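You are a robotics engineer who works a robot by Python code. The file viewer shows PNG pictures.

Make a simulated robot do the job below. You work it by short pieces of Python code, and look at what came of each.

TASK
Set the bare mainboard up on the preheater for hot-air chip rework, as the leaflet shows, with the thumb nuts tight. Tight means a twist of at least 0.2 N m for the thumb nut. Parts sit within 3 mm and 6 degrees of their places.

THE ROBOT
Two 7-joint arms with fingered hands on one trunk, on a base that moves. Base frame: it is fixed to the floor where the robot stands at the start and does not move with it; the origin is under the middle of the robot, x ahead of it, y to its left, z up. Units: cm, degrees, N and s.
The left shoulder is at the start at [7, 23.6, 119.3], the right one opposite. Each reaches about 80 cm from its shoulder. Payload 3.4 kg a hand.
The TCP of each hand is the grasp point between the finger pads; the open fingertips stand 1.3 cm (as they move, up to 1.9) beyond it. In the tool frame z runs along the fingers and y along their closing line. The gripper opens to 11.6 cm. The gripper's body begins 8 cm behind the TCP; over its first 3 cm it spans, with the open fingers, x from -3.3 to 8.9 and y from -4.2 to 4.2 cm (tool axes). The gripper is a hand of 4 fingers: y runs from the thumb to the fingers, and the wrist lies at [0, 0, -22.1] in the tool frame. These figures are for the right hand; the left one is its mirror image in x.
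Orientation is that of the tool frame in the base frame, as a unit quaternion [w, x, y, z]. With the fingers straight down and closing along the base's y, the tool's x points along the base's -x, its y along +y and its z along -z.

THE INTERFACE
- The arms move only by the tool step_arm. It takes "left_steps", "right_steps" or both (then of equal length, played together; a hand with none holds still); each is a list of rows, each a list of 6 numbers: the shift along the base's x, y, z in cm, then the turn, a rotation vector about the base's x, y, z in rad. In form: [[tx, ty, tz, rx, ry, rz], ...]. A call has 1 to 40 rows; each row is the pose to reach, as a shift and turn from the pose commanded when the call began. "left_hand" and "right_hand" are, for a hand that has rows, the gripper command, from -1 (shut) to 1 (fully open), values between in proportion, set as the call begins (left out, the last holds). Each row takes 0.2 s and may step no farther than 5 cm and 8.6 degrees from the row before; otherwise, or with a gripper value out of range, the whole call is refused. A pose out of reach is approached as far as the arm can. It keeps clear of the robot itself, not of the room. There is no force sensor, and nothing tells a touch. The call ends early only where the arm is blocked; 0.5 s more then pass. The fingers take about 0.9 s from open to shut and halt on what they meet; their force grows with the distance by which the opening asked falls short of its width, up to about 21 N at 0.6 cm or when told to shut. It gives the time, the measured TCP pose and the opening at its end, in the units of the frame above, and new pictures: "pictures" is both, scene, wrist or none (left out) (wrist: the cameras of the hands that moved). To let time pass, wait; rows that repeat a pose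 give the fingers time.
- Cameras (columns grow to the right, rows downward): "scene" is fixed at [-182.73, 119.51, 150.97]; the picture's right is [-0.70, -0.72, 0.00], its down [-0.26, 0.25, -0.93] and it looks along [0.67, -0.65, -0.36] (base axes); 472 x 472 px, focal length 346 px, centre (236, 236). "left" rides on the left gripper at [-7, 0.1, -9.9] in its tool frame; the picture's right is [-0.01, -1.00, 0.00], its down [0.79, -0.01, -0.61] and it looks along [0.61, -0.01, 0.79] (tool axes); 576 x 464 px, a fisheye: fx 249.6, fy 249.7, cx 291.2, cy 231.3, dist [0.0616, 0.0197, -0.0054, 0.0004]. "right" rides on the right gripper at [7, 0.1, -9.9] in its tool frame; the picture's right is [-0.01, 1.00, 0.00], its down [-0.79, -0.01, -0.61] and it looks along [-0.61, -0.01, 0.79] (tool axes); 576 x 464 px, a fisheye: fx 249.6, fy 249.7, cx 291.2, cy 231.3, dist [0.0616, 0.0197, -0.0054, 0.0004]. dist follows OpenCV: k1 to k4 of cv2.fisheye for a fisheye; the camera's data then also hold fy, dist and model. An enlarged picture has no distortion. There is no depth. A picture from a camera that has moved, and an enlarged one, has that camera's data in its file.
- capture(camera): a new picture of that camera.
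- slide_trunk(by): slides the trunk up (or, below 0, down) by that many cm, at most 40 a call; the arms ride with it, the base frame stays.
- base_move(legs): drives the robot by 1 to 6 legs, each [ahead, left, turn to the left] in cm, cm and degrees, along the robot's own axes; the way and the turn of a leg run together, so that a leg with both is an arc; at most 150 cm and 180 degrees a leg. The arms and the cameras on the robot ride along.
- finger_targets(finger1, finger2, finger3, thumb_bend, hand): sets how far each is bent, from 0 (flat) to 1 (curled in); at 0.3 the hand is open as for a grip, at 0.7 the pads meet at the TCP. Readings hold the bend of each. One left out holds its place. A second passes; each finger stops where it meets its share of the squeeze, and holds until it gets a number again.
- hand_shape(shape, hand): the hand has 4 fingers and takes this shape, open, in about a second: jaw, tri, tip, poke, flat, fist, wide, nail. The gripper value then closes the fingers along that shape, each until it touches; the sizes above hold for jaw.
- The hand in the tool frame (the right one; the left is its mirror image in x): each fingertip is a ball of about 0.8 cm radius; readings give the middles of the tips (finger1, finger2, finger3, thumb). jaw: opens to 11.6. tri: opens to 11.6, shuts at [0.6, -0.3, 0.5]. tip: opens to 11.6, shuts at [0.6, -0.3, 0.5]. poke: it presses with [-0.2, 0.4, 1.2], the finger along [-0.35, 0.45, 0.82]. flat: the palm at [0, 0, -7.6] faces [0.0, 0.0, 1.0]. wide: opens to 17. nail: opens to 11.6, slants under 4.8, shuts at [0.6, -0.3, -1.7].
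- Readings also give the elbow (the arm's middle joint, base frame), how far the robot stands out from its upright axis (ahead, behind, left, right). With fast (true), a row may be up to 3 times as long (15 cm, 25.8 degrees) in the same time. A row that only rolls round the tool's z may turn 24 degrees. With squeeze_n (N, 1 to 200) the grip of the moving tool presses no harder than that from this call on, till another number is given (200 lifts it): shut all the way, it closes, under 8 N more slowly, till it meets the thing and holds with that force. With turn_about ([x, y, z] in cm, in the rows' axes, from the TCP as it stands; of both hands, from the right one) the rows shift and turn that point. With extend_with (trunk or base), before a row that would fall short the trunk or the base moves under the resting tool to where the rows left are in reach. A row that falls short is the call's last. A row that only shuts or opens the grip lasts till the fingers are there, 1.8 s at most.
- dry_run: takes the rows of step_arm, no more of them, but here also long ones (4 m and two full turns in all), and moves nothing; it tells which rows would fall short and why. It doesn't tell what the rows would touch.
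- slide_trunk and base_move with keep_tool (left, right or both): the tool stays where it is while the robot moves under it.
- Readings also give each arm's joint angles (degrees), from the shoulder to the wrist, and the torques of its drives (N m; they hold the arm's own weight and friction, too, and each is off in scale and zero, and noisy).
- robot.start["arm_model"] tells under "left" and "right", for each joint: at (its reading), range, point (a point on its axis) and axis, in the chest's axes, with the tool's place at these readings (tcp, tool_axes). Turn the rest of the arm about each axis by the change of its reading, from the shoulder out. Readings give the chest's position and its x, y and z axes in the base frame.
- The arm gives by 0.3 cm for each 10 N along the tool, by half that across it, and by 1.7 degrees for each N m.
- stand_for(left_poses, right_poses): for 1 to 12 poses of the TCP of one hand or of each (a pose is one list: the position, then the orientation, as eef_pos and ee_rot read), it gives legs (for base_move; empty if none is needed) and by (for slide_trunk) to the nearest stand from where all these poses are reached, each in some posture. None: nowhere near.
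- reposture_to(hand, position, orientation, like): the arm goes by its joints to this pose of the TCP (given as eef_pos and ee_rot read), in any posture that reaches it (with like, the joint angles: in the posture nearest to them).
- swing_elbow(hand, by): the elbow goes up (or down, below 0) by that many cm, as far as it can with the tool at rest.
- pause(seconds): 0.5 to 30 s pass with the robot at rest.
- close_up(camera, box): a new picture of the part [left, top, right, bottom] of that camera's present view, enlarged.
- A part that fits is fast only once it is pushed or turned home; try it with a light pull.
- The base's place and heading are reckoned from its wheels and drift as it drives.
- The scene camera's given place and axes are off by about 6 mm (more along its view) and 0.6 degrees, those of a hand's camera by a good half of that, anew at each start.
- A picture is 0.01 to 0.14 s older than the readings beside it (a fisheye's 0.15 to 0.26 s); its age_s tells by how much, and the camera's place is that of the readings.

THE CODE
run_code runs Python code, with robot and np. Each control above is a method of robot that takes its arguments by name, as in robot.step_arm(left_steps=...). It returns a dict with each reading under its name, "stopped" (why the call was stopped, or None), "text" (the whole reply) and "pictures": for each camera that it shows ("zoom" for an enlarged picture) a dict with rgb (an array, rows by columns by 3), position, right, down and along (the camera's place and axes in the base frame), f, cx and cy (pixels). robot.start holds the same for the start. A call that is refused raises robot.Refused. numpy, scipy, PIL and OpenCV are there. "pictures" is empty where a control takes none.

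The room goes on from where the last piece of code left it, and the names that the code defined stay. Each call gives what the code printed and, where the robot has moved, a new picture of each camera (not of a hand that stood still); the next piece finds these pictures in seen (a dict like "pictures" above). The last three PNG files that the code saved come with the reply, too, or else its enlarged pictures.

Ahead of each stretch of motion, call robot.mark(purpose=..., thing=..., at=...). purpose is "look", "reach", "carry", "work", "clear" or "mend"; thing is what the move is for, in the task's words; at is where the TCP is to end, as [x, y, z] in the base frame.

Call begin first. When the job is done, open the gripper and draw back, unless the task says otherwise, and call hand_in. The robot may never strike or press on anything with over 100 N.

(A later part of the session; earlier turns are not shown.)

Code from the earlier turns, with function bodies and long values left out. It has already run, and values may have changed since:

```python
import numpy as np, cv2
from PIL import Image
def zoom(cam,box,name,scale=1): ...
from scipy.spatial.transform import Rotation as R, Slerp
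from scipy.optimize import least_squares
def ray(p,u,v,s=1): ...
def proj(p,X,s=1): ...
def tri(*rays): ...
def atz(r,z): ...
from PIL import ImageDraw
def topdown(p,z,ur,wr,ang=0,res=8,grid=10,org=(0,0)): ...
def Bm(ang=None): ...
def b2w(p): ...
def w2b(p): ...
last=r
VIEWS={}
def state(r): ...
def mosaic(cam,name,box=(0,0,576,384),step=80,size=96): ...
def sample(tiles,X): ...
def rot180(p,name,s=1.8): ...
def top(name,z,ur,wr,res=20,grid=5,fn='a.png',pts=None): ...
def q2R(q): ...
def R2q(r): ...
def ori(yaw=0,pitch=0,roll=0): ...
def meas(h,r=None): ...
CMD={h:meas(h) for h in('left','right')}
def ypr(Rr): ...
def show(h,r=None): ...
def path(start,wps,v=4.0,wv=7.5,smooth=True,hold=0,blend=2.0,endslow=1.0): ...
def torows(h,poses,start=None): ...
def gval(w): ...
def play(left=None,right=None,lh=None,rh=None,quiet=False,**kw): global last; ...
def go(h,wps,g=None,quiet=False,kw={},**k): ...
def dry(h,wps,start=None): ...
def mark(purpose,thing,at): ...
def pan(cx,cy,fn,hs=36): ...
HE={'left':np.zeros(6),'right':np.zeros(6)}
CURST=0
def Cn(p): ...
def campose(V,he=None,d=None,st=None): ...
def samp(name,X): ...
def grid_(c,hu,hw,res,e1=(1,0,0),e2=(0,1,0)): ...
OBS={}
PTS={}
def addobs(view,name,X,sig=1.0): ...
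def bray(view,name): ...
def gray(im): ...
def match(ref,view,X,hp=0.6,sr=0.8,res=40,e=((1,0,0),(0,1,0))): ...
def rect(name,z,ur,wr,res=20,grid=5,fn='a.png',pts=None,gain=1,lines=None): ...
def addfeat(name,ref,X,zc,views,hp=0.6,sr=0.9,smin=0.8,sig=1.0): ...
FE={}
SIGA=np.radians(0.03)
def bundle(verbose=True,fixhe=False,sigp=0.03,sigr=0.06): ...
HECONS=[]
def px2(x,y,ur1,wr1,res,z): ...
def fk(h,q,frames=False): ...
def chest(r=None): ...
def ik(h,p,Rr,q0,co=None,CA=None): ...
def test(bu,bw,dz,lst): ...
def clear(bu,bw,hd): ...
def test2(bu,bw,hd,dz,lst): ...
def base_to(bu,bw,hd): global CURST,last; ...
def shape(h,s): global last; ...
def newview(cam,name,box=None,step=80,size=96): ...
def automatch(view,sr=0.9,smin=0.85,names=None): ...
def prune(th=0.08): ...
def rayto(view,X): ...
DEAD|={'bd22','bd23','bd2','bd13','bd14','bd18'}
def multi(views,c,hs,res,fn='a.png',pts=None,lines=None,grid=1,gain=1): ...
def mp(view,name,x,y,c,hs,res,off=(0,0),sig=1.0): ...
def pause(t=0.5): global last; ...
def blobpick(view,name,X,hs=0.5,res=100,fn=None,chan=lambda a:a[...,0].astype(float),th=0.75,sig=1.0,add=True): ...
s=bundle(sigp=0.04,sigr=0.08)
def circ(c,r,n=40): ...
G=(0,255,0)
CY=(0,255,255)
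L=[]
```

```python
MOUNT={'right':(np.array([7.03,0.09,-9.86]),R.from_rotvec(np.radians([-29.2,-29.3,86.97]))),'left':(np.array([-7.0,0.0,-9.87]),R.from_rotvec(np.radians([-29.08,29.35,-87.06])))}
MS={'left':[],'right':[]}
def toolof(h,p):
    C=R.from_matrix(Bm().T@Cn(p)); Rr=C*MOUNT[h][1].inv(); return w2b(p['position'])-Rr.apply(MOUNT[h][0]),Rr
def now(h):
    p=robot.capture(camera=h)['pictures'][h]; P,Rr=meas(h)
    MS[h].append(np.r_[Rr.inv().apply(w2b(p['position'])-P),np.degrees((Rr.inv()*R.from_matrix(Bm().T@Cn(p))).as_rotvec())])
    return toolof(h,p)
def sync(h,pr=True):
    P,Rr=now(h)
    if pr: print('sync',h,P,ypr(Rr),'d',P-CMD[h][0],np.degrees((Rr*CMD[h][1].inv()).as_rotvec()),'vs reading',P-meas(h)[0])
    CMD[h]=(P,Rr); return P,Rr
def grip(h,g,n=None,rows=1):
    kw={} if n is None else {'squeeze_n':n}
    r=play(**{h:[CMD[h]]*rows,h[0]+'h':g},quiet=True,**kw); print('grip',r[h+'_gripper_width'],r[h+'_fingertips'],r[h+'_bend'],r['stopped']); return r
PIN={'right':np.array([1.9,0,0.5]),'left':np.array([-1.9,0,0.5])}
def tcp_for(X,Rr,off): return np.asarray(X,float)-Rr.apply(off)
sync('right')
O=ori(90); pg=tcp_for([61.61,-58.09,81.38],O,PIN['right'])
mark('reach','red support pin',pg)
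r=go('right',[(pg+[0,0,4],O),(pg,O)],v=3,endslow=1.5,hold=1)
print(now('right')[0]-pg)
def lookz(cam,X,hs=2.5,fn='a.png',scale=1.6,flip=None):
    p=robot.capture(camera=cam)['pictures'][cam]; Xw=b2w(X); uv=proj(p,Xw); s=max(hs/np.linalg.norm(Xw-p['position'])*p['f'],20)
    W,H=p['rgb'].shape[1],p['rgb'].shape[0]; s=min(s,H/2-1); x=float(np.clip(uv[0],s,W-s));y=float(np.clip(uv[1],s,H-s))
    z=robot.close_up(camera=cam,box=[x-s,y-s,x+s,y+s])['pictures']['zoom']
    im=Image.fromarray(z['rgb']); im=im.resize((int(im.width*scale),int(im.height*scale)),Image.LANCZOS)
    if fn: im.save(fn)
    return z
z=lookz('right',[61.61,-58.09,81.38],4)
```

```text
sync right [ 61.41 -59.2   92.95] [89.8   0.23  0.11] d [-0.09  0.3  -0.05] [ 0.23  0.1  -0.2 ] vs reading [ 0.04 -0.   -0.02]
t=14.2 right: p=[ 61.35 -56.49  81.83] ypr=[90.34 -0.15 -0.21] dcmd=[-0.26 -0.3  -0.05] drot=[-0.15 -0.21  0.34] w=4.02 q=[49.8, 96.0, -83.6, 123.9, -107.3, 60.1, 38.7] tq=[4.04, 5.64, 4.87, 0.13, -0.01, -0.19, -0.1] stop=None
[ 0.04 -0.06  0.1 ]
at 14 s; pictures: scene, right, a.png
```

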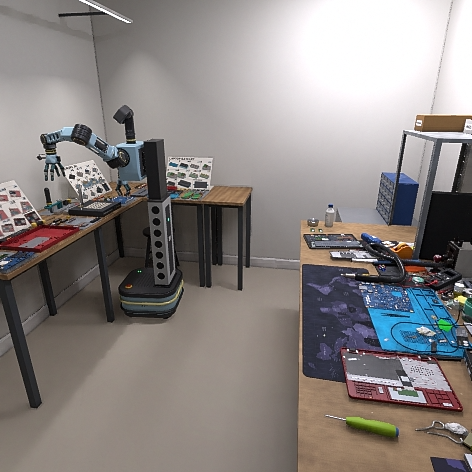

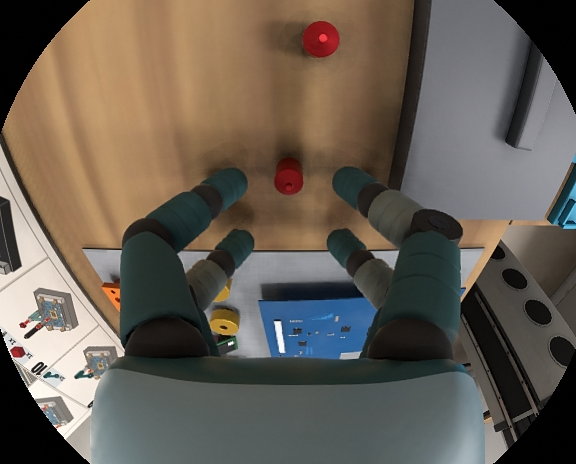

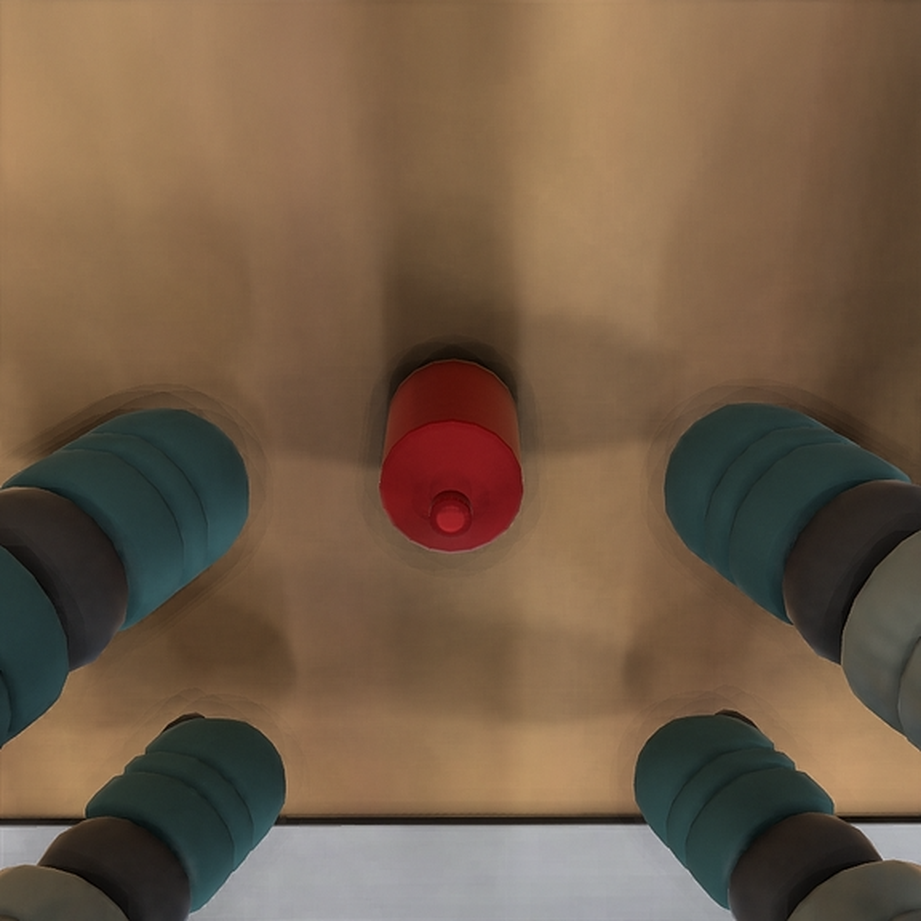

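```python
def viewat(cam,name,Xs,hs=2.5,minpx=48):
    """a view with enlarged tiles centred on the given bench points"""
    full=robot.capture(camera=cam)['pictures'][cam]; tiles=[]
    for X in Xs:
        Xw=b2w(X); uv=proj(full,Xw); s=max(hs/np.linalg.norm(Xw-full['position'])*full['f'],minpx)
        H,W=full['rgb'].shape[:2]; s=min(s,H/2-1)
        if not(-10<uv[0]<W+10 and -10<uv[1]<H+10): continue
        x=float(np.clip(uv[0],s,W-s));y=float(np.clip(uv[1],s,H-s))
        try: tiles.append(robot.close_up(camera=cam,box=[x-s,y-s,x+s,y+s])['pictures']['zoom'])
        except robot.Refused as e: print('refused',str(e)[:60])
    VIEWS[name]=dict(cam=cam,tiles=tiles,full=full,st=state(last),stand=CURST,d=np.zeros(6))
    if cam!='scene': VIEWS[name]['tool']=toolof(cam,full)
    return VIEWS[name]
def sphere_outline(o,c,r,n=48):
    d=c-o; L=np.linalg.norm(d); d=d/L; a=np.cross(d,[0.2,0.9,0.3]);a/=np.linalg.norm(a);b=np.cross(d,a); t=np.linspace(0,2*np.pi,n+1)
    return c-d*r*r/L+r*np.sqrt(1-(r/L)**2)*(np.cos(t)[:,None]*a+np.sin(t)[:,None]*b)
def persp(name,c,hs,res,fn='a.png',lines=None,pts=None,up=(0,0,1),gain=1):
    """view toward point c, upright, res px per cm at c"""
    o,C=campose(VIEWS[name]); c=np.asarray(c,float); d=c-o; d/=np.linalg.norm(d); e2=np.cross(up,d); e2/=np.linalg.norm(e2); e1=np.cross(d,e2)
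    hs=np.broadcast_to(hs,2); a=samp(name,grid_(c,hs[0],hs[1],res,e1,e2))
    if gain!=1: a=(255*(a/255.)**(1/gain)).astype(np.uint8)
    im=Image.fromarray(a); dr=ImageDraw.Draw(im)
    def px(X):
        v=np.asarray(X,float)-o; Y=o+v*((c-o)@d)/(v@d)-c; return ((hs[1]-Y@e2)*res-0.5,(hs[0]-Y@e1)*res-0.5)
    for X in pts or []:
        x,y=px(X); dr.line([(x-5,y),(x+5,y)],fill=G); dr.line([(x,y-5),(x,y+5)],fill=G)
    for L,col in lines or []: dr.line([px(X) for X in L],fill=col)
    dr.text((im.width-36,im.height-14),name,fill=CY)
    global PX; PX[name]=lambda x,y: c+(hs[0]-(y+0.5)/res)*e1+(hs[1]-(x+0.5)/res)*e2
    if fn: im.save(fn)
    return im
PX={}
def tips(name):
    V=VIEWS[name]; P,Rr=V['tool']; return P+Rr.apply(V['st'][V['cam']+'_fingertips'])
P,Rr=now('right'); tp=P+Rr.apply(last['right_fingertips'])
viewat('right','R6',[PTS['pinA'],PTS['pinB'],*tp,[60,-44,81.8],[55,-46,81.8]])
automatch('R6')
print(blobpick('R6','pinB',PTS['pinB'],th=0.6,hs=0.4),blobpick('R6','pinA',PTS['pinA'],th=0.6,hs=0.3))
s=bundle(sigp=0.03,sigr=0.05); print(PTS['pinA'],PTS['pinB'])
o,C=campose(VIEWS['R6'])
persp('R6',tips('R6').mean(0),(3,4.5),130,lines=[(sphere_outline(o,t,0.8),G) for t in tips('R6')],pts=[PTS['pinA']],gain=1.5)
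print(last['right_fingertips'])
```

```text
R6 matched 4
(array([ 60.42, -64.18,  82.28]), np.float64(0.27)) (array([ 61.64, -58.22,  82.29]), np.float64(0.21))
left  [-0.63 -0.1  -0.25 -0.24  0.06 -0.39] +- [0.18 0.16 0.2  0.13 0.13 0.14]
right [ 0.16 -0.11 -0.02 -0.1   0.12 -0.2 ] +- [0.08 0.15 0.12 0.1  0.13 0.12]
stand 0 [-0.05 -0.15 -0.01]
L1 28 rms 0.009 [-0.01 -0.05 -0.02  0.05  0.05  0.07]
L2 19 rms 0.018 [ 0.    0.02  0.01 -0.01 -0.01 -0.01]
R1 33 rms 0.007 [ 0.02  0.06 -0.07  0.07  0.01 -0.04]
R2 16 rms 0.004 [-0.05 -0.05 -0.01  0.    0.04 -0.03]
R3 6 rms 0.015 [-0.   -0.01  0.01 -0.01 -0.01 -0.01]
R4 13 rms 0.006 [-0.07  0.07  0.07  0.14 -0.42 -0.89]
R5 13 rms 0.007 [ 0.01  0.   -0.07 -0.08 -0.02  0.  ]
R6 6 rms 0.007 [-0.01 -0.01  0.07  0.08  0.02  0.03]
worst [(('L2', 'mat1'), np.float64(0.03)), (('L2', 'cl3'), np.float64(0.03)), (('L2', 'cl2'), np.float64(0.03)), (('L2', 'cl0'), np.float64(0.03)), (('L2', 'cl1'), np.float64(0.03))]
[ 61.51 -58.1   81.86] [ 60.26 -64.33  81.82]
[[1.91, 2.73, 0.45], [-1.89, 2.83, 0.51], [-1.9, -2.75, 0.54], [1.88, -2.78, 0.39]]
at 14 s; pictures: a.png
```

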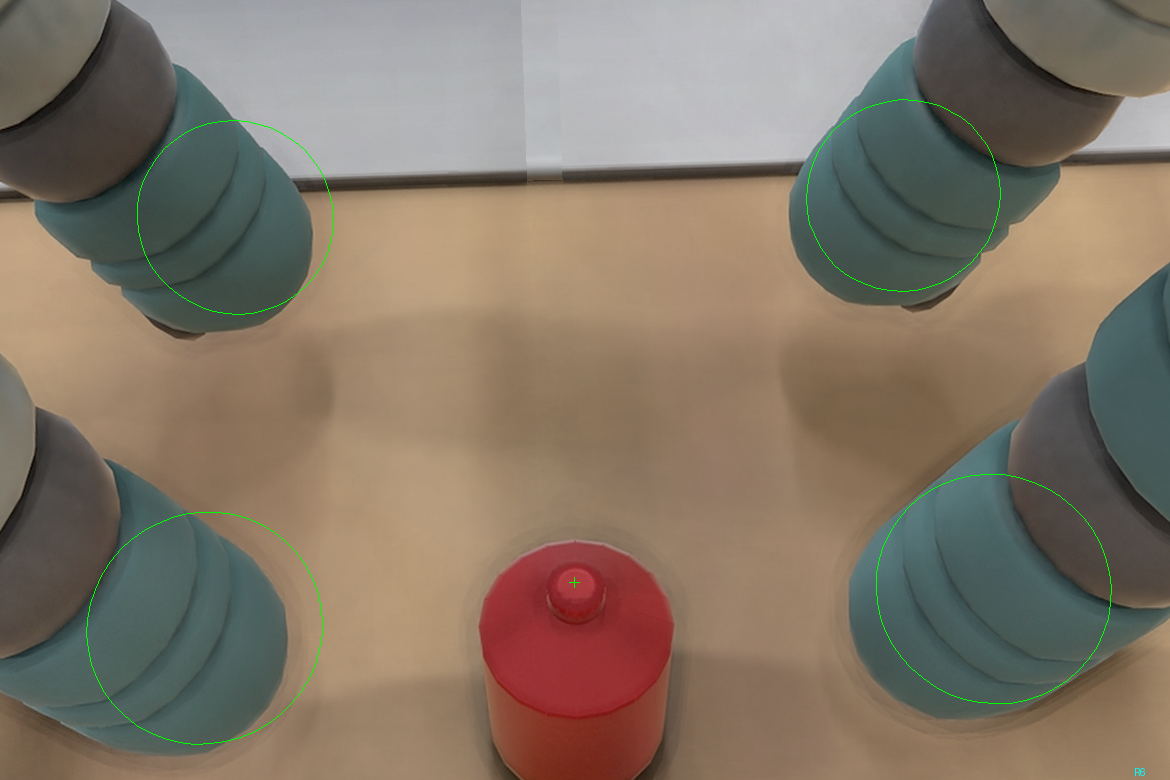

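```python
def camdir(view,X):
    o,C=campose(VIEWS[view]); return (np.asarray(X,float)-o)@C
def addsym(h,view,X,sig=0.04):
    dc=camdir(view,X)
    HECONS.append(lambda he,h=h,dc=dc:np.array([(MOUNT[h][0]+MOUNT[h][1].apply(he[h][:3]+R.from_rotvec(he[h][3:]).apply(dc)))[1]/sig]))
o,C=campose(VIEWS['R6']); tp=tips('R6')
def along(view,X,L):
    o,d=rayto(view,X); return o+d*L
addsym('right','R6',along('R6',PX['R6'](568.5,618),np.linalg.norm(tp[[0,3]].mean(0)-o)))
addsym('right','R6',along('R6',PX['R6'](551,225),np.linalg.norm(tp[[1,2]].mean(0)-o)))
VIEWS['R6']['loose']=6
r=grip('right',-1,8)
pause(); P,Rr=now('right'); print(P,ypr(Rr),last['right_fingertips'],last['right_gripper_width'])
viewat('right','R7',[PTS['pinA'],PTS['pinB'],[60,-44,81.8],[55,-46,81.8],[78,-52,80.2]])
automatch('R7'); print(blobpick('R7','pinB',PTS['pinB'],th=0.6,hs=0.4))
s=bundle(sigp=0.03,sigr=0.05); print(PTS['pinA'],PTS['pinB'],PTS['bd4'],PTS['mat1'])
o,C=campose(VIEWS['R7'])
persp('R7',tips('R7').mean(0),(3,4.5),130,lines=[(sphere_outline(o,t,0.8),G) for t in tips('R7')],pts=[PTS['pinA']],gain=1.5)
```

```text
grip 0.72 [[1.9, 1.35, 0.43], [-1.9, 0.65, 0.53], [-1.8, -0.72, 0.51], [1.95, -1.42, 0.53]] [0.66, 0.7, 0.7, 0.66] None
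[ 61.68 -56.26  81.98] [90.16 -0.11 -0.33] [[1.89, 1.29, 0.41], [-1.94, 0.58, 0.43], [-1.87, -0.55, 0.41], [1.94, -1.13, 0.41]] 0.71
R7 matched 2
(array([ 60.28, -64.32,  81.82]), np.float64(0.28))
left  [ 0.08 -0.27 -0.22 -0.21  0.03 -0.24] +- [0.15 0.15 0.2  0.13 0.13 0.14]
right [ 0.02 -0.06  0.06 -0.16 -0.03 -0.09] +- [0.04 0.14 0.11 0.1  0.13 0.11]
stand 0 [ 0.09 -0.12  0.03]
L1 28 rms 0.009 [-0.03 -0.02 -0.02  0.07  0.07  0.02]
L2 19 rms 0.013 [ 0.01  0.    0.01 -0.01 -0.02 -0.  ]
R1 33 rms 0.009 [ 0.04  0.   -0.07  0.04  0.02 -0.05]
R2 16 rms 0.004 [-0.06  0.07 -0.03  0.04  0.13 -0.03]
R3 6 rms 0.010 [ 0.    0.01  0.01  0.02 -0.01  0.  ]
R4 13 rms 0.005 [-0.06  0.08  0.16  0.2  -0.41 -0.87]
R5 13 rms 0.004 [ 0.02  0.01 -0.    0.01 -0.02  0.01]
R6 6 rms 0.005 [-0.   -0.03  0.3   0.18 -0.07  0.05]
R7 3 rms 0.013 [-0.03 -0.03  0.   -0.01  0.01  0.03]
worst [(('L1', 'cl3'), np.float64(0.03)), (('L2', 'cl0'), np.float64(0.03)), (('R1', 'cl3'), np.float64(0.02)), (('R1', 'mat1'), np.float64(0.02)), (('L1', 'bd20'), np.float64(0.02))]
[ 61.69 -58.07  82.19] [ 60.44 -64.21  82.19] [ 61.19 -39.98  81.74] [ 78.4  -52.33  80.17]
at 17 s; pictures: scene, right, a.png
```

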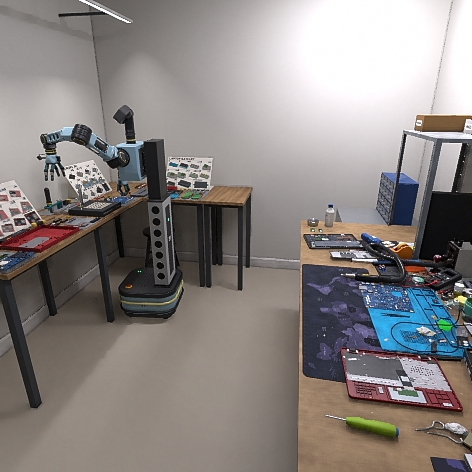

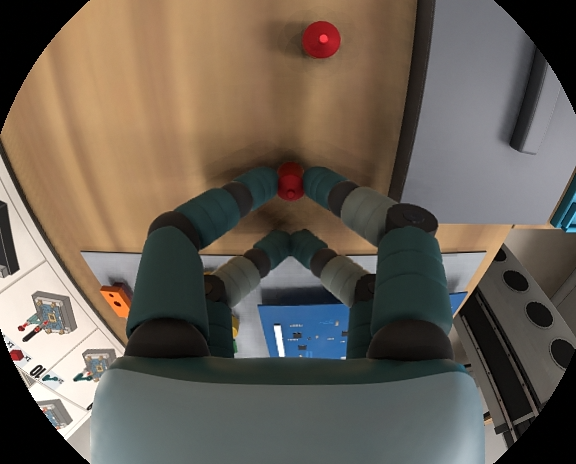

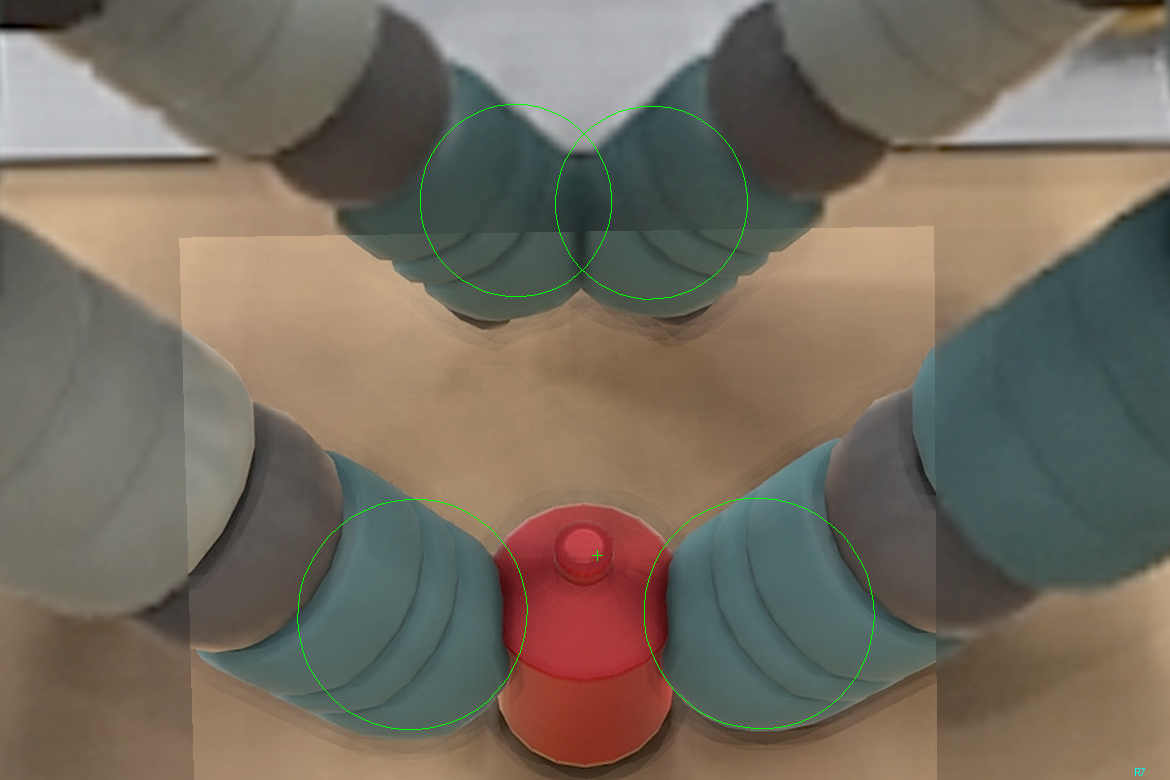

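```python
def intool(view,X): 
    P,Rr=VIEWS[view]['tool']; return Rr.inv().apply(np.asarray(X,float)-P)
tipA=intool('R7',atz(rayto('R7',PX['R7'](583,545)),82.19)); print('pin tip in tool',tipA)
ST={'FL':[63.85,-1.6],'NL':[52.85,-1.6],'FR':[63.9,-23.85],'NR':[52.9,-23.85]}
ims=[multi(['R1','L1','L2'],[*ST[k],88.9],0.9,110,fn=None) for k in ST]
im=Image.new('RGB',(ims[0].width*2,ims[0].height*2))
for i,a in enumerate(ims): im.paste(a,((i%2)*a.width,(i//2)*a.height))
im.save('a.png')
ims=[multi(['R1','L1','L2'],[*c,84.9],1.6,110,fn=None) for c in([62.35,-17.0],[54.3,-8.0])]
im=Image.new('RGB',(ims[0].width,ims[0].height*2))
for i,a in enumerate(ims): im.paste(a,(0,i*a.height))
im.save('b.png')
```

```text
pin tip in tool [ 1.72  0.09 -0.21]
at 17 s; pictures: a.png, b.png
```

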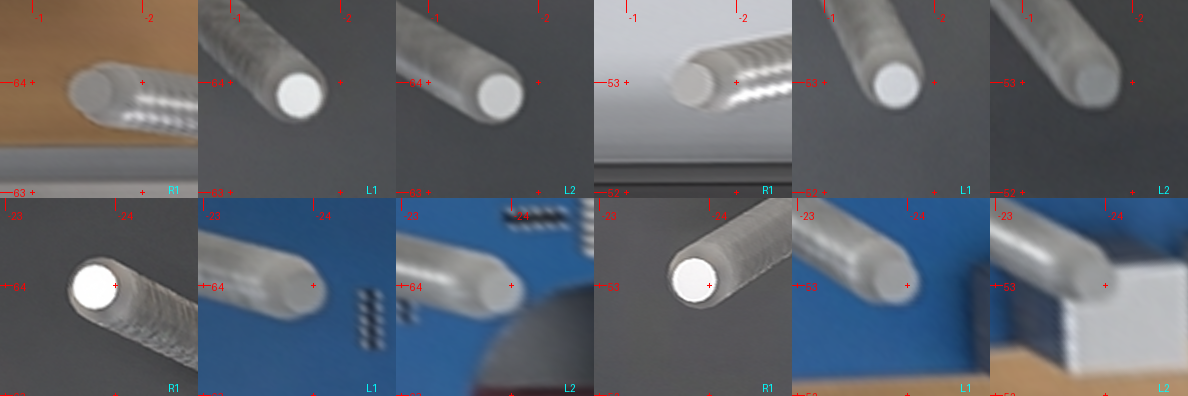

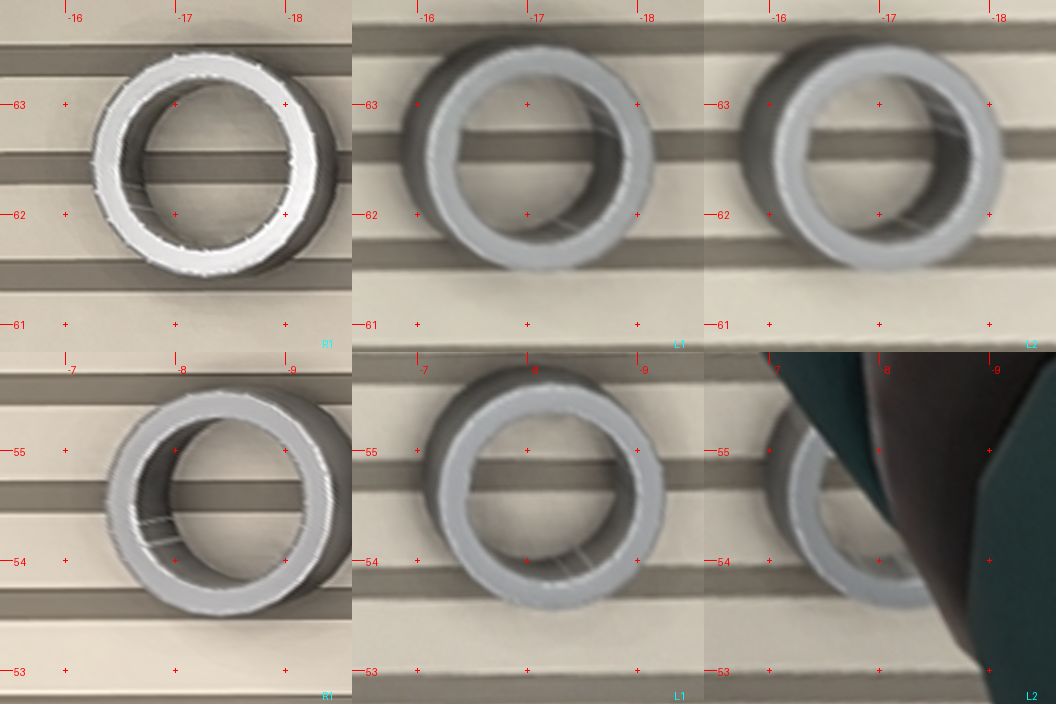

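```python
pk={'FL':[(90,92),(299,95),(499,96)],'NL':[(691,85),(896,85),(1097,85)],'FR':[(94,287),(303,289),(501,289)],'NR':[(693,279),(896,281),None]}
for i,k in enumerate(ST):
    for j,v in enumerate(['R1','L1','L2']):
        if pk[k][j]: mp(v,'s'+k,*pk[k][j],[*ST[k],88.9],0.9,110,((i%2)*594+j*198,(i//2)*198),sig=1.5)
for n,c,oy,pp in(('ring1',[62.35,-17.0,84.9],0,[(205,164),(540,157),(888,157)]),('ring2',[54.3,-8.0,84.9],352,[(219,503),(552,496)])):
    for j,(x,y) in enumerate(pp): mp(['R1','L1','L2'][j],n,x,y,c,1.6,110,(352*j,oy),sig=1.5)
# more flat features on the heater plate: stripe ends
for k in range(0,13,2):
    for side,w in(('a',-5.72),('b',-19.75)):
        u=64.3-k*0.995
        addfeat(f'st{side}{k}','R1',[u,w,84.45],84.45,[],hp=0.42)
for v in('L1','L2'): automatch(v,sr=0.3,names=[n for n in FE if n[:2]=='st'])
s=bundle(sigp=0.03,sigr=0.05); prune(0.05)
print({n:PTS[n] for n in('sFL','sNL','sFR','sNR','ring1','ring2','pl0','pl1','pl2')})
sync('right')
O=ori(90); ZP=PTS['pl0'][2]; pinb=tipA+[0,0,2.12]
hov=tcp_for([*PTS['ring1'][:2],ZP+2.3],O,pinb); p0=CMD['right'][0]
mark('carry','red support pin',hov-[0,0,2.3])
r=go('right',[(p0+[0,0,6],O),(p0+[0,8,11.5],O),([hov[0],-20,93.5],O),(hov+[0,0,3],O),(hov,O)],v=4.5,blend=3)
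pause(); print(now('right')[0]-hov,last['right_fingertips'])
V=viewat('right','R8',[PTS['ring1'],PTS['pl1'],PTS['sFR'],PTS['sNR'],PTS['stb12'],PTS['stb6'],PTS['ring2'],PTS['sta6']])
persp('R8',PTS['ring1']+[0,0,1.5],(3,3),150,pts=[PTS['ring1']],lines=[(circ(PTS['ring1'],0.77),G)],gain=1.3)
```

```text
L1 matched 13
L2 matched 12
left  [ 0.09 -0.26 -0.23 -0.2   0.02 -0.24] +- [0.15 0.15 0.2  0.12 0.12 0.14]
right [ 0.02 -0.07  0.06 -0.16 -0.03 -0.09] +- [0.04 0.14 0.11 0.09 0.13 0.11]
stand 0 [ 0.09 -0.13  0.04]
L1 47 rms 0.008 [-0.03 -0.02 -0.03  0.07  0.08  0.03]
L2 35 rms 0.009 [ 0.01  0.01  0.01 -0.01 -0.02 -0.  ]
R1 52 rms 0.007 [ 0.04  0.01 -0.08  0.03  0.01 -0.05]
R2 16 rms 0.004 [-0.06  0.07 -0.02  0.04  0.13 -0.03]
R3 6 rms 0.010 [ 0.    0.01  0.01  0.02 -0.01  0.01]
R4 13 rms 0.005 [-0.06  0.08  0.16  0.2  -0.41 -0.87]
R5 13 rms 0.004 [ 0.02  0.01 -0.    0.01 -0.02  0.01]
R6 6 rms 0.005 [-0.   -0.03  0.3   0.18 -0.07  0.05]
R7 3 rms 0.012 [-0.03 -0.03  0.   -0.01  0.01  0.03]
worst [(('L1', 'cl3'), np.float64(0.02)), (('R1', 'cl3'), np.float64(0.02)), (('R1', 'mat1'), np.float64(0.02)), (('L1', 'bd20'), np.float64(0.02)), (('L2', 'cl0'), np.float64(0.02))]
{'sFL': array([63.89, -1.62, 88.96]), 'sNL': array([52.98, -1.66, 88.94]), 'sFR': array([ 63.98, -23.85,  88.96]), 'sNR': array([ 53.06, -23.88,  88.93]), 'ring1': array([ 62.47, -17.22,  84.77]), 'ring2': array([54.5 , -8.3 , 84.76]), 'pl0': array([64.88, -5.35, 84.41]), 'pl1': array([ 64.87, -20.16,  84.42]), 'pl2': array([52.05, -5.31, 84.38])}
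sync right [ 61.68 -56.26  81.98] [90.16 -0.11 -0.33] d [ 0.07 -0.07  0.1 ] [-0.11 -0.33  0.16] vs reading [0.31 0.24 0.15]
t=20.9 right: p=[ 62.61 -15.64  88.57] ypr=[90.09  0.05  0.15] dcmd=[ 0.05 -0.15 -0.05] drot=[0.05 0.15 0.09] w=0.65 q=[66.2, 17.9, -83.7, 107.2, -112.0, 95.2, 92.9] tq=[11.89, -0.36, 6.24, 2.14, 0.14, -0.03, -0.19] stop=None
[ 0.11  0.02 -0.05] [[1.84, 1.23, 0.44], [-1.94, 0.58, 0.43], [-1.87, -0.55, 0.41], [1.87, -1.26, 0.58]]
at 21 s; pictures: scene, right, a.png
```

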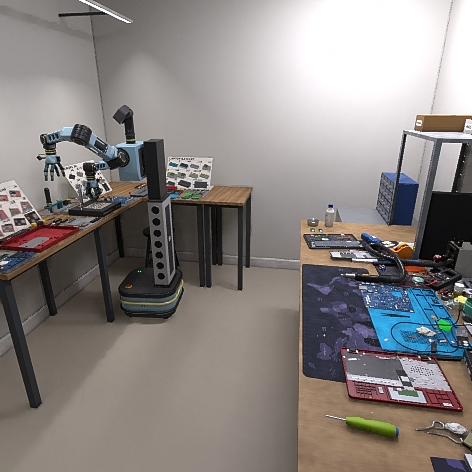

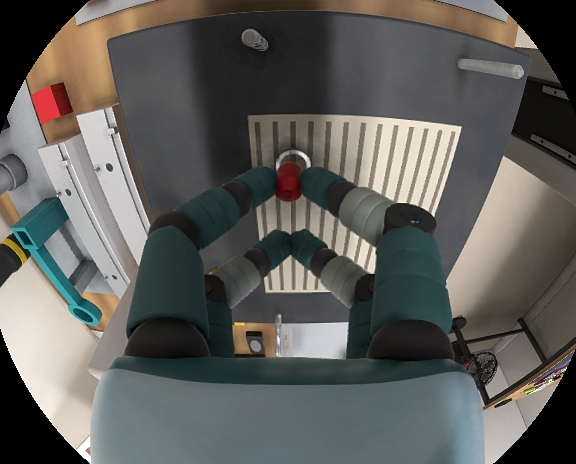

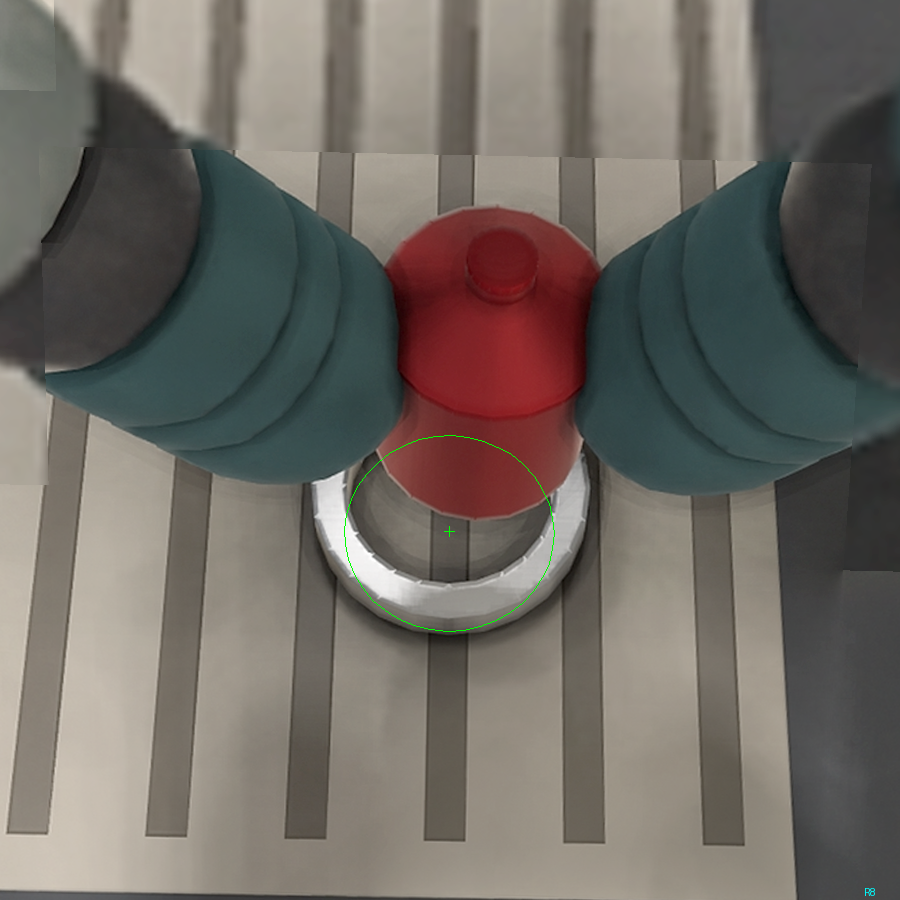

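```python
automatch('R8',sr=0.48,names=[n for n in FE if n[:2] in('st','pl')],smin=0.8)
for (v,n) in OBS:
    if v=='R8': print(n,atz(bray(v,n),PTS[n][2])-PTS[n],end='; ')
print()
ims=[multi(['R8'],PTS[k],1.3,110,fn=None) for k in('sFR','sNR','ring1','pl1')]
im=Image.new('RGB',(ims[0].width*4,ims[0].height))
for i,a in enumerate(ims): im.paste(a,(i*a.width,0))
im.save('a.png')
rect('R8',84.41,(48,73),(-26,-2),40,grid=1,fn='b.png',pts=[PTS[n] for n in PTS if n[:2] in('st','pl')])
```

```text
R8 matched 13
pl0 [-0.    0.27  0.  ]; pl1 [-0.02  0.36  0.  ]; pl3 [0.21 0.23 0.  ]; sta0 [-0.   0.2  0. ]; stb0 [-0.01  0.37  0.  ]; sta2 [-0.03  0.24  0.  ]; stb2 [-0.01  0.39  0.  ]; sta4 [0.   0.27 0.  ]; stb4 [0.   0.37 0.  ]; stb6 [0.01 0.37 0.  ]; stb8 [0.01 0.37 0.  ]; stb10 [0.01 0.37 0.  ]; stb12 [0.06 0.36 0.  ];
at 21 s; pictures: a.png, b.png
```

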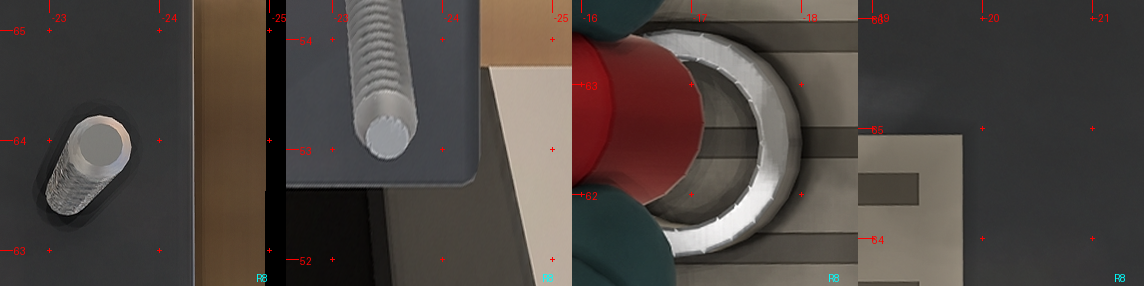

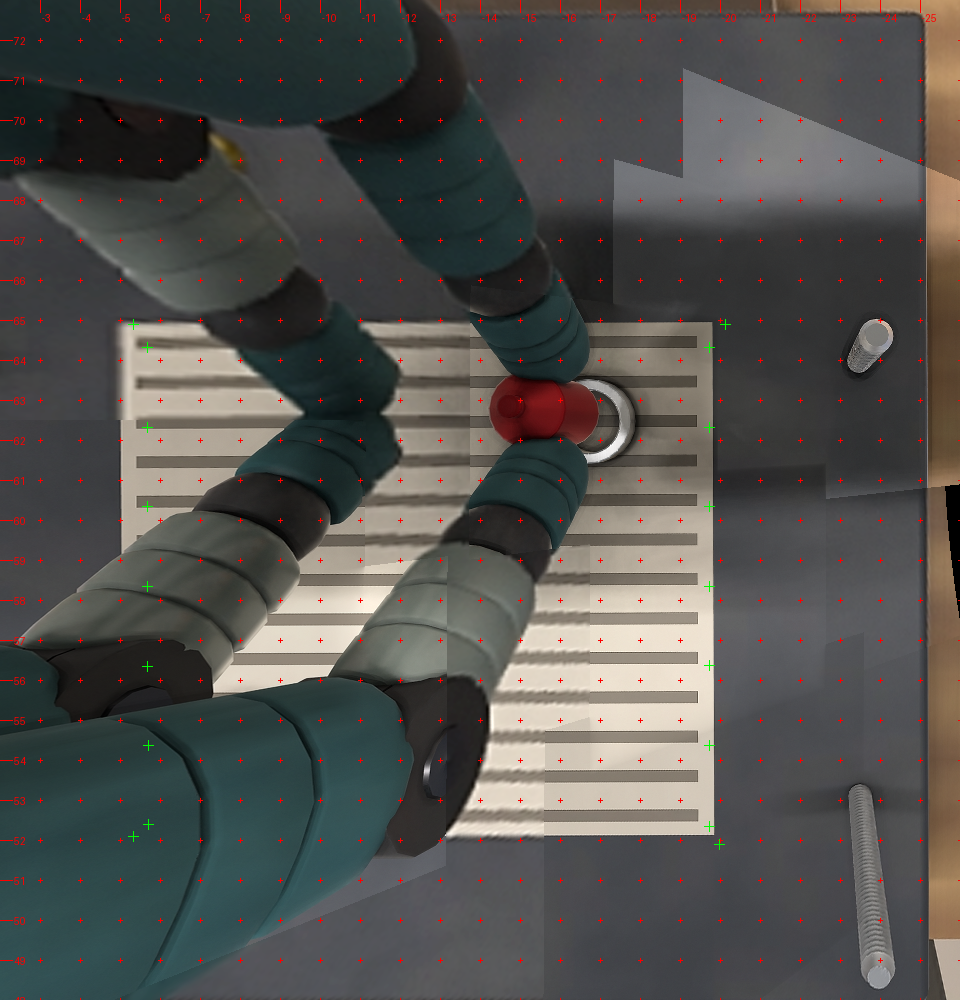

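```python
OBS.pop(('R8','pl3'));OBS.pop(('R8','stb12'));DEAD.add('pl3')
mp('R8','sFR',101,145,PTS['sFR'],1.3,110);mp('R8','sNR',387,137,PTS['sNR'],1.3,110,(286,0))
s=bundle(sigp=0.05,sigr=0.07)
def rep(): 
    print({n:PTS[n] for n in('sFL','sNL','sFR','sNR','ring1','ring2','pl0','pl1','pl2','pinA','pinB','mat0','mat1','mat2','bd4')})
    print('plate',np.linalg.norm(PTS['pl0']-PTS['pl1']),np.linalg.norm(PTS['pl0']-PTS['pl2']),'studs',np.linalg.norm(PTS['sFR']-PTS['sNR']),np.linalg.norm(PTS['sFR']-PTS['sFL']))
rep(); print(s.cost)
```

```text
left  [-0.33 -0.42 -0.19 -0.2   0.04 -0.2 ] +- [0.13 0.14 0.17 0.13 0.11 0.1 ]
right [ 0.03 -0.27  0.15 -0.16 -0.05 -0.13] +- [0.03 0.13 0.12 0.09 0.09 0.08]
stand 0 [ 0.11 -0.06  0.04]
L1 47 rms 0.008 [-0.07 -0.1  -0.05  0.06  0.11  0.04]
L2 35 rms 0.009 [ 0.03  0.04  0.01 -0.01 -0.02 -0.  ]
R1 52 rms 0.009 [ 0.09  0.1  -0.02 -0.01  0.03 -0.07]
R2 16 rms 0.004 [-0.11  0.01  0.08 -0.02  0.13 -0.04]
R3 6 rms 0.015 [ 0.02  0.02  0.05  0.05 -0.04  0.02]
R4 13 rms 0.005 [-0.08  0.09  0.17  0.19 -0.41 -0.88]
R5 13 rms 0.003 [ 0.    0.02 -0.    0.01 -0.    0.02]
R6 6 rms 0.005 [-0.03 -0.    0.24  0.15 -0.14  0.05]
R7 3 rms 0.007 [-0.04 -0.01 -0.05 -0.03  0.01  0.04]
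R8 13 rms 0.007 [-0.   -0.08  0.   -0.01 -0.01  0.  ]
worst [(('R1', 'sta0'), np.float64(0.03)), (('R3', 'mat1'), np.float64(0.02)), (('L1', 'stb10'), np.float64(0.02)), (('R1', 'stb2'), np.float64(0.02)), (('L2', 'mat1'), np.float64(0.02))]
{'sFL': array([63.89, -1.3 , 88.62]), 'sNL': array([52.91, -1.33, 88.6 ]), 'sFR': array([ 63.97, -23.66,  88.66]), 'sNR': array([ 53.  , -23.7 ,  88.63]), 'ring1': array([ 62.46, -16.99,  84.43]), 'ring2': array([54.44, -8.02, 84.41]), 'pl0': array([64.89, -5.05, 84.05]), 'pl1': array([ 64.87, -19.96,  84.08]), 'pl2': array([51.97, -5.01, 84.02]), 'pinA': array([ 61.67, -58.12,  81.87]), 'pinB': array([ 60.42, -64.3 ,  81.88]), 'mat0': array([ 78.43, -27.96,  79.79]), 'mat1': array([ 78.48, -52.34,  79.84]), 'mat2': array([ 46.69, -52.4 ,  79.82]), 'bd4': array([ 61.16, -39.91,  81.4 ])}
plate 14.908796505596884 12.922544686730605 studs 10.970294231233108 22.36874202981412
21.54011849964765
at 21 s; pictures: none, as the robot has not moved
```

```python
def vtool(view):
    V=VIEWS[view]; h=V['cam']; o,C=campose(V); Rc=R.from_matrix(C)*R.from_rotvec(HE[h][3:]).inv(); o=o-Rc.apply(HE[h][:3])
    Rr=Rc*MOUNT[h][1].inv(); return o-Rr.apply(MOUNT[h][0]),Rr
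def intool(view,X):
    P,Rr=vtool(view); return Rr.inv().apply(np.asarray(X,float)-P)
def fromtool(view,x):
    P,Rr=vtool(view); return P+Rr.apply(x)
def tips(name): return fromtool(name,VIEWS[name]['st'][VIEWS[name]['cam']+'_fingertips'])
def pinlines(t,ax=np.array([0,0,-1.]),r=0.68):
    return [(circ(t,0.15),G),(circ(t+ax*0.6,r),G),(circ(t+ax*2.2,r),G)]
persp('R7',PTS['pinA']-[0,0,0.8],1.6,170,fn=None)
t7=atz(rayto('R7',PTS['pinA']+[-0.1,0.03,0]),PTS['pinA'][2])
a=persp('R5',PTS['pinA']-[0,0,0.8],1.6,120,fn=None,lines=pinlines(PTS['pinA']),gain=1.3)
b=persp('R1',PTS['pinA']-[0,0,0.8],1.6,120,fn=None,lines=pinlines(PTS['pinA']),gain=1.3)
c=persp('R7',PTS['pinA']-[0,0,0.8],1.6,120,fn=None,lines=pinlines(t7),gain=1.3)
def row(ims,fn='a.png',nx=None):
    nx=nx or len(ims); ny=-(-len(ims)//nx); w=max(i.width for i in ims);h=max(i.height for i in ims); im=Image.new('RGB',(w*nx,h*ny))
    for i,a in enumerate(ims): im.paste(a,((i%nx)*w,(i//nx)*h))
    im.save(fn)
row([a,b,c])
t8=fromtool('R8',intool('R7',t7)); print(intool('R7',t7),t8)
persp('R8',t8-[0,0,1.5],2.4,180,fn='b.png',lines=pinlines(t8)+[(circ(PTS['ring1'],0.77),CY)],gain=1.3)
```

```text
[1.81 0.07 0.05] [ 62.6  -17.38  88.52]
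at 21 s; pictures: a.png, b.png
```

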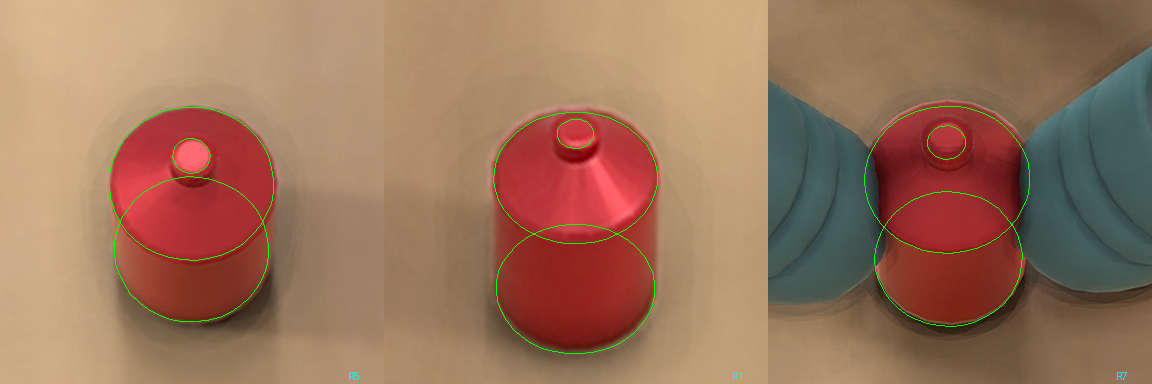

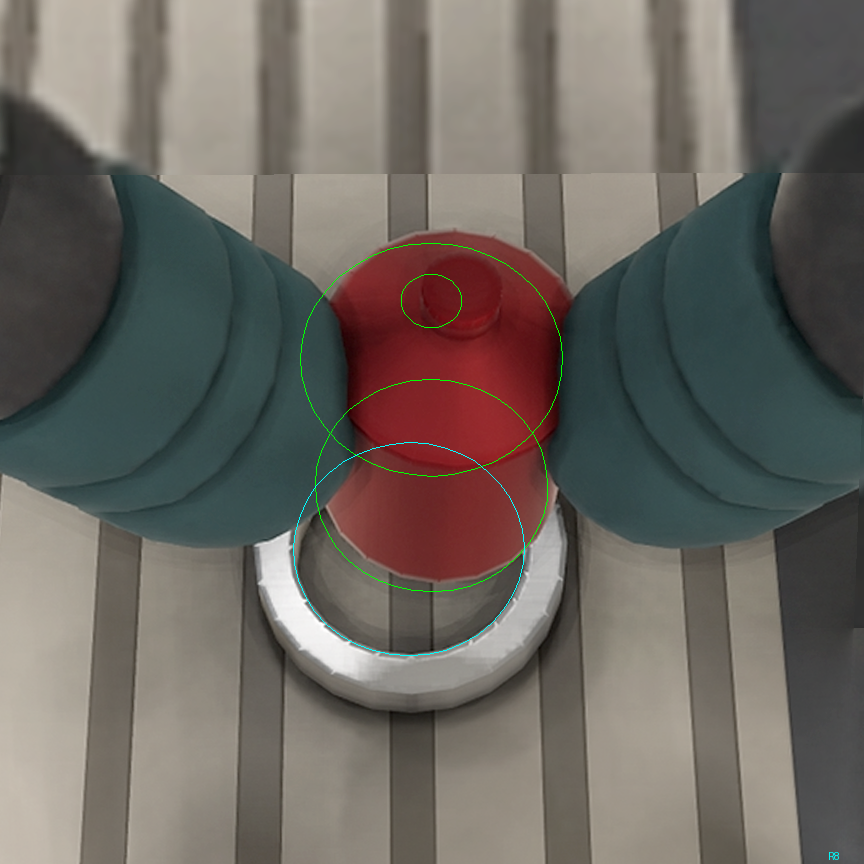

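```python
def shift(h,d,rot=None,about=None,**k):
    P,Rr=CMD[h]; d=np.asarray(d,float)
    if rot is None: return (P+d,Rr)
    Q=R.from_rotvec(np.radians(rot)); a=P if about is None else np.asarray(about,float)
    return (a+Q.apply(P-a)+d,Q*Rr)
foot=np.array([62.645,-17.34,86.35]); footT=intool('R8',foot)
d=np.r_[PTS['ring1'][:2],84.43+0.2]-foot
r=go('right',[shift('right',d)],v=1.0); pause()
def quickfit(view,names=None,sr=0.45,smin=0.8,sp=0.1,srot=0.1,verbose=True):
    """register one view to the known points (pose only)"""
    V=VIEWS[view]; automatch(view,sr=sr,names=names,smin=smin)
    ns=[n for v,n in OBS if v==view and n in PTS and sum(1 for k in OBS if k[1]==n)>=2]
    if not ns: print('no features'); return
    D=np.array([OBS[(view,n)][0] for n in ns]); X=np.array([PTS[n] for n in ns]); sg=np.array([OBS[(view,n)][1] for n in ns])
    def f(x,raw=False):
        o,C=campose(V,d=x); d=(X-o)@C; L=np.linalg.norm(d,axis=1); e=np.cross(d/L[:,None],D)*L[:,None]
        if raw: return np.linalg.norm(e,axis=1)
        e=e/(np.hypot(SIGA*L,0.01)*sg)[:,None]; n=np.linalg.norm(e,axis=1); e=e*(np.sqrt(np.log1p((n/2)**2))*2/np.maximum(n,1e-9))[:,None]
        return np.r_[e.ravel(),x[:3]/sp,x[3:]/np.radians(srot)]
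    x=least_squares(f,np.zeros(6),x_scale=[1,1,1,.02,.02,.02]).x; V['d']=x; e=f(x,True)
    for n,ee in zip(ns,e):
        if ee>0.07: del OBS[(view,n)]
    if verbose: print(view,'d',x*np.r_[1,1,1,[57.3]*3],'inliers',(e<=0.07).sum(),'/',len(e),'rms %.3f'%np.sqrt(np.mean(e[e<=0.07]**2)))
PLN=[n for n in FE if n[:2] in('st','pl')]
viewat('right','R9',[PTS['ring1'],PTS['pl1'],PTS['stb12'],PTS['stb6']]); quickfit('R9',PLN)
print(fromtool('R9',footT),vtool('R9')[0]-vtool('R8')[0],d)
persp('R9',PTS['ring1']+[0,0,0.5],2.0,200,lines=[(circ(PTS['ring1'],0.77),CY),(circ(fromtool('R9',footT),0.68),G)],gain=1.3)
```

```text
t=22.8 right: p=[ 62.22 -15.26  86.9 ] ypr=[90.09  0.05  0.15] dcmd=[-0.15 -0.12 -0.  ] drot=[0.05 0.15 0.09] w=0.66 q=[64.9, 17.2, -85.3, 105.8, -113.8, 93.5, 92.8] tq=[10.91, -0.88, 6.16, 1.68, -0.05, -0.13, -0.16] stop=None
R9 matched 11
R9 d [ 0.09 -0.02  0.04  0.06 -0.01 -0.01] inliers 10 / 11 rms 0.010
[ 62.38 -16.99  84.68] [-0.26  0.35 -1.67] [-0.19  0.35 -1.72]
at 23 s; pictures: scene, right, a.png
```

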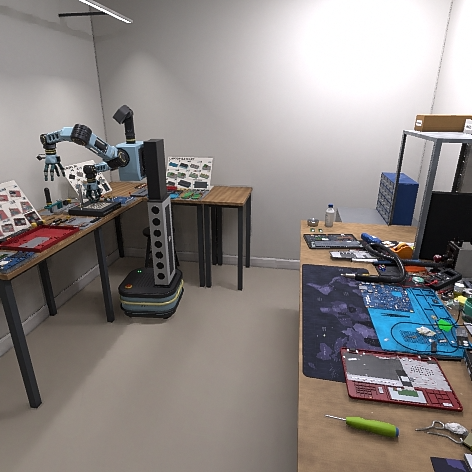

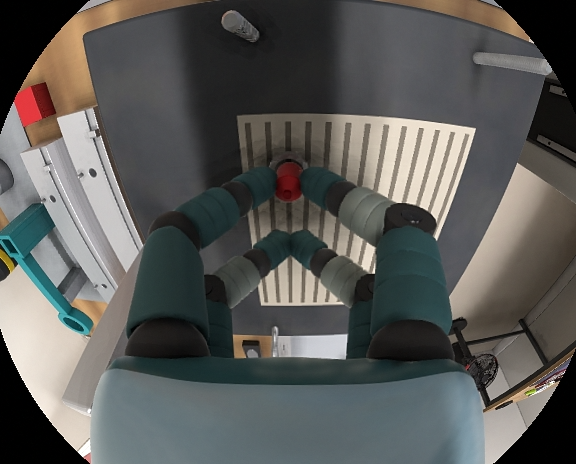

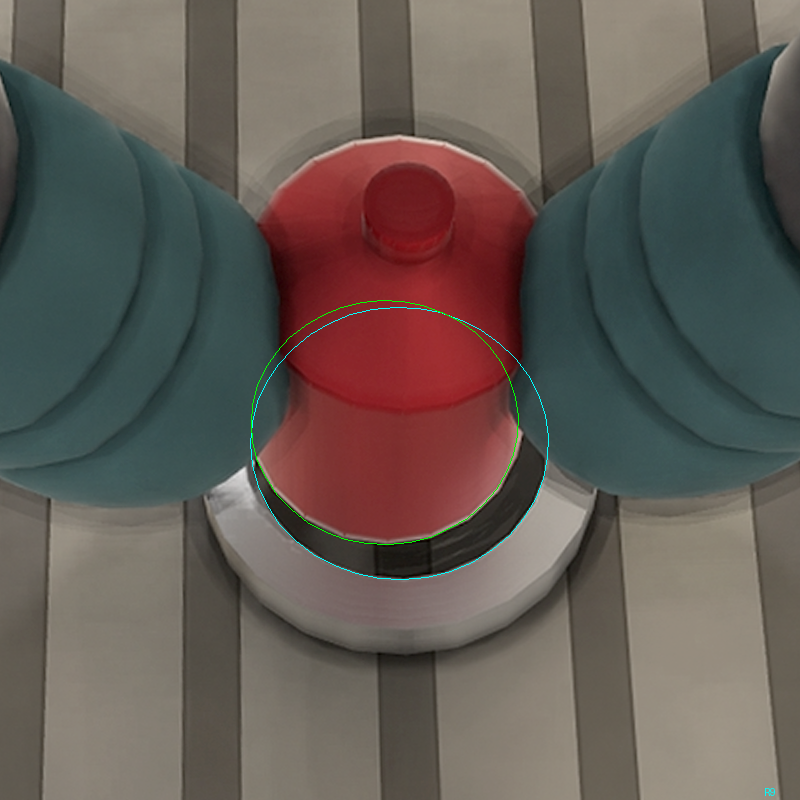

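```python
a=shift('right',[0.07,0,-0.1]); b=shift('right',[0.07,0,-0.6])
r=play(right=[a,((a[0]+b[0])/2,a[1]),b]); pause()
viewat('right','t',[PTS['ring1'],PTS['pl1'],PTS['stb12'],PTS['stb6']]); quickfit('t',PLN)
print(fromtool('t',footT))
persp('t',PTS['ring1']+[0,0,0.5],2.0,150,lines=[(circ(PTS['ring1'],0.77),CY),(circ(fromtool('t',footT),0.68),G)],gain=1.3)
```

```text
t=24.2 right: p=[ 62.37 -15.31  86.28] ypr=[90.09 -0.05  0.1 ] dcmd=[-0.07 -0.16 -0.02] drot=[-0.05  0.1   0.09] w=0.66 q=[64.4, 17.2, -85.8, 105.4, -114.5, 92.9, 92.6] tq=[9.58, -0.31, 4.65, 1.05, -0.04, -0.2, -0.11] stop=None
t matched 12
t d [-0.01 -0.06  0.03 -0.06  0.06 -0.06] inliers 11 / 12 rms 0.010
[ 62.36 -17.04  84.07]
at 25 s; pictures: scene, right, a.png
```

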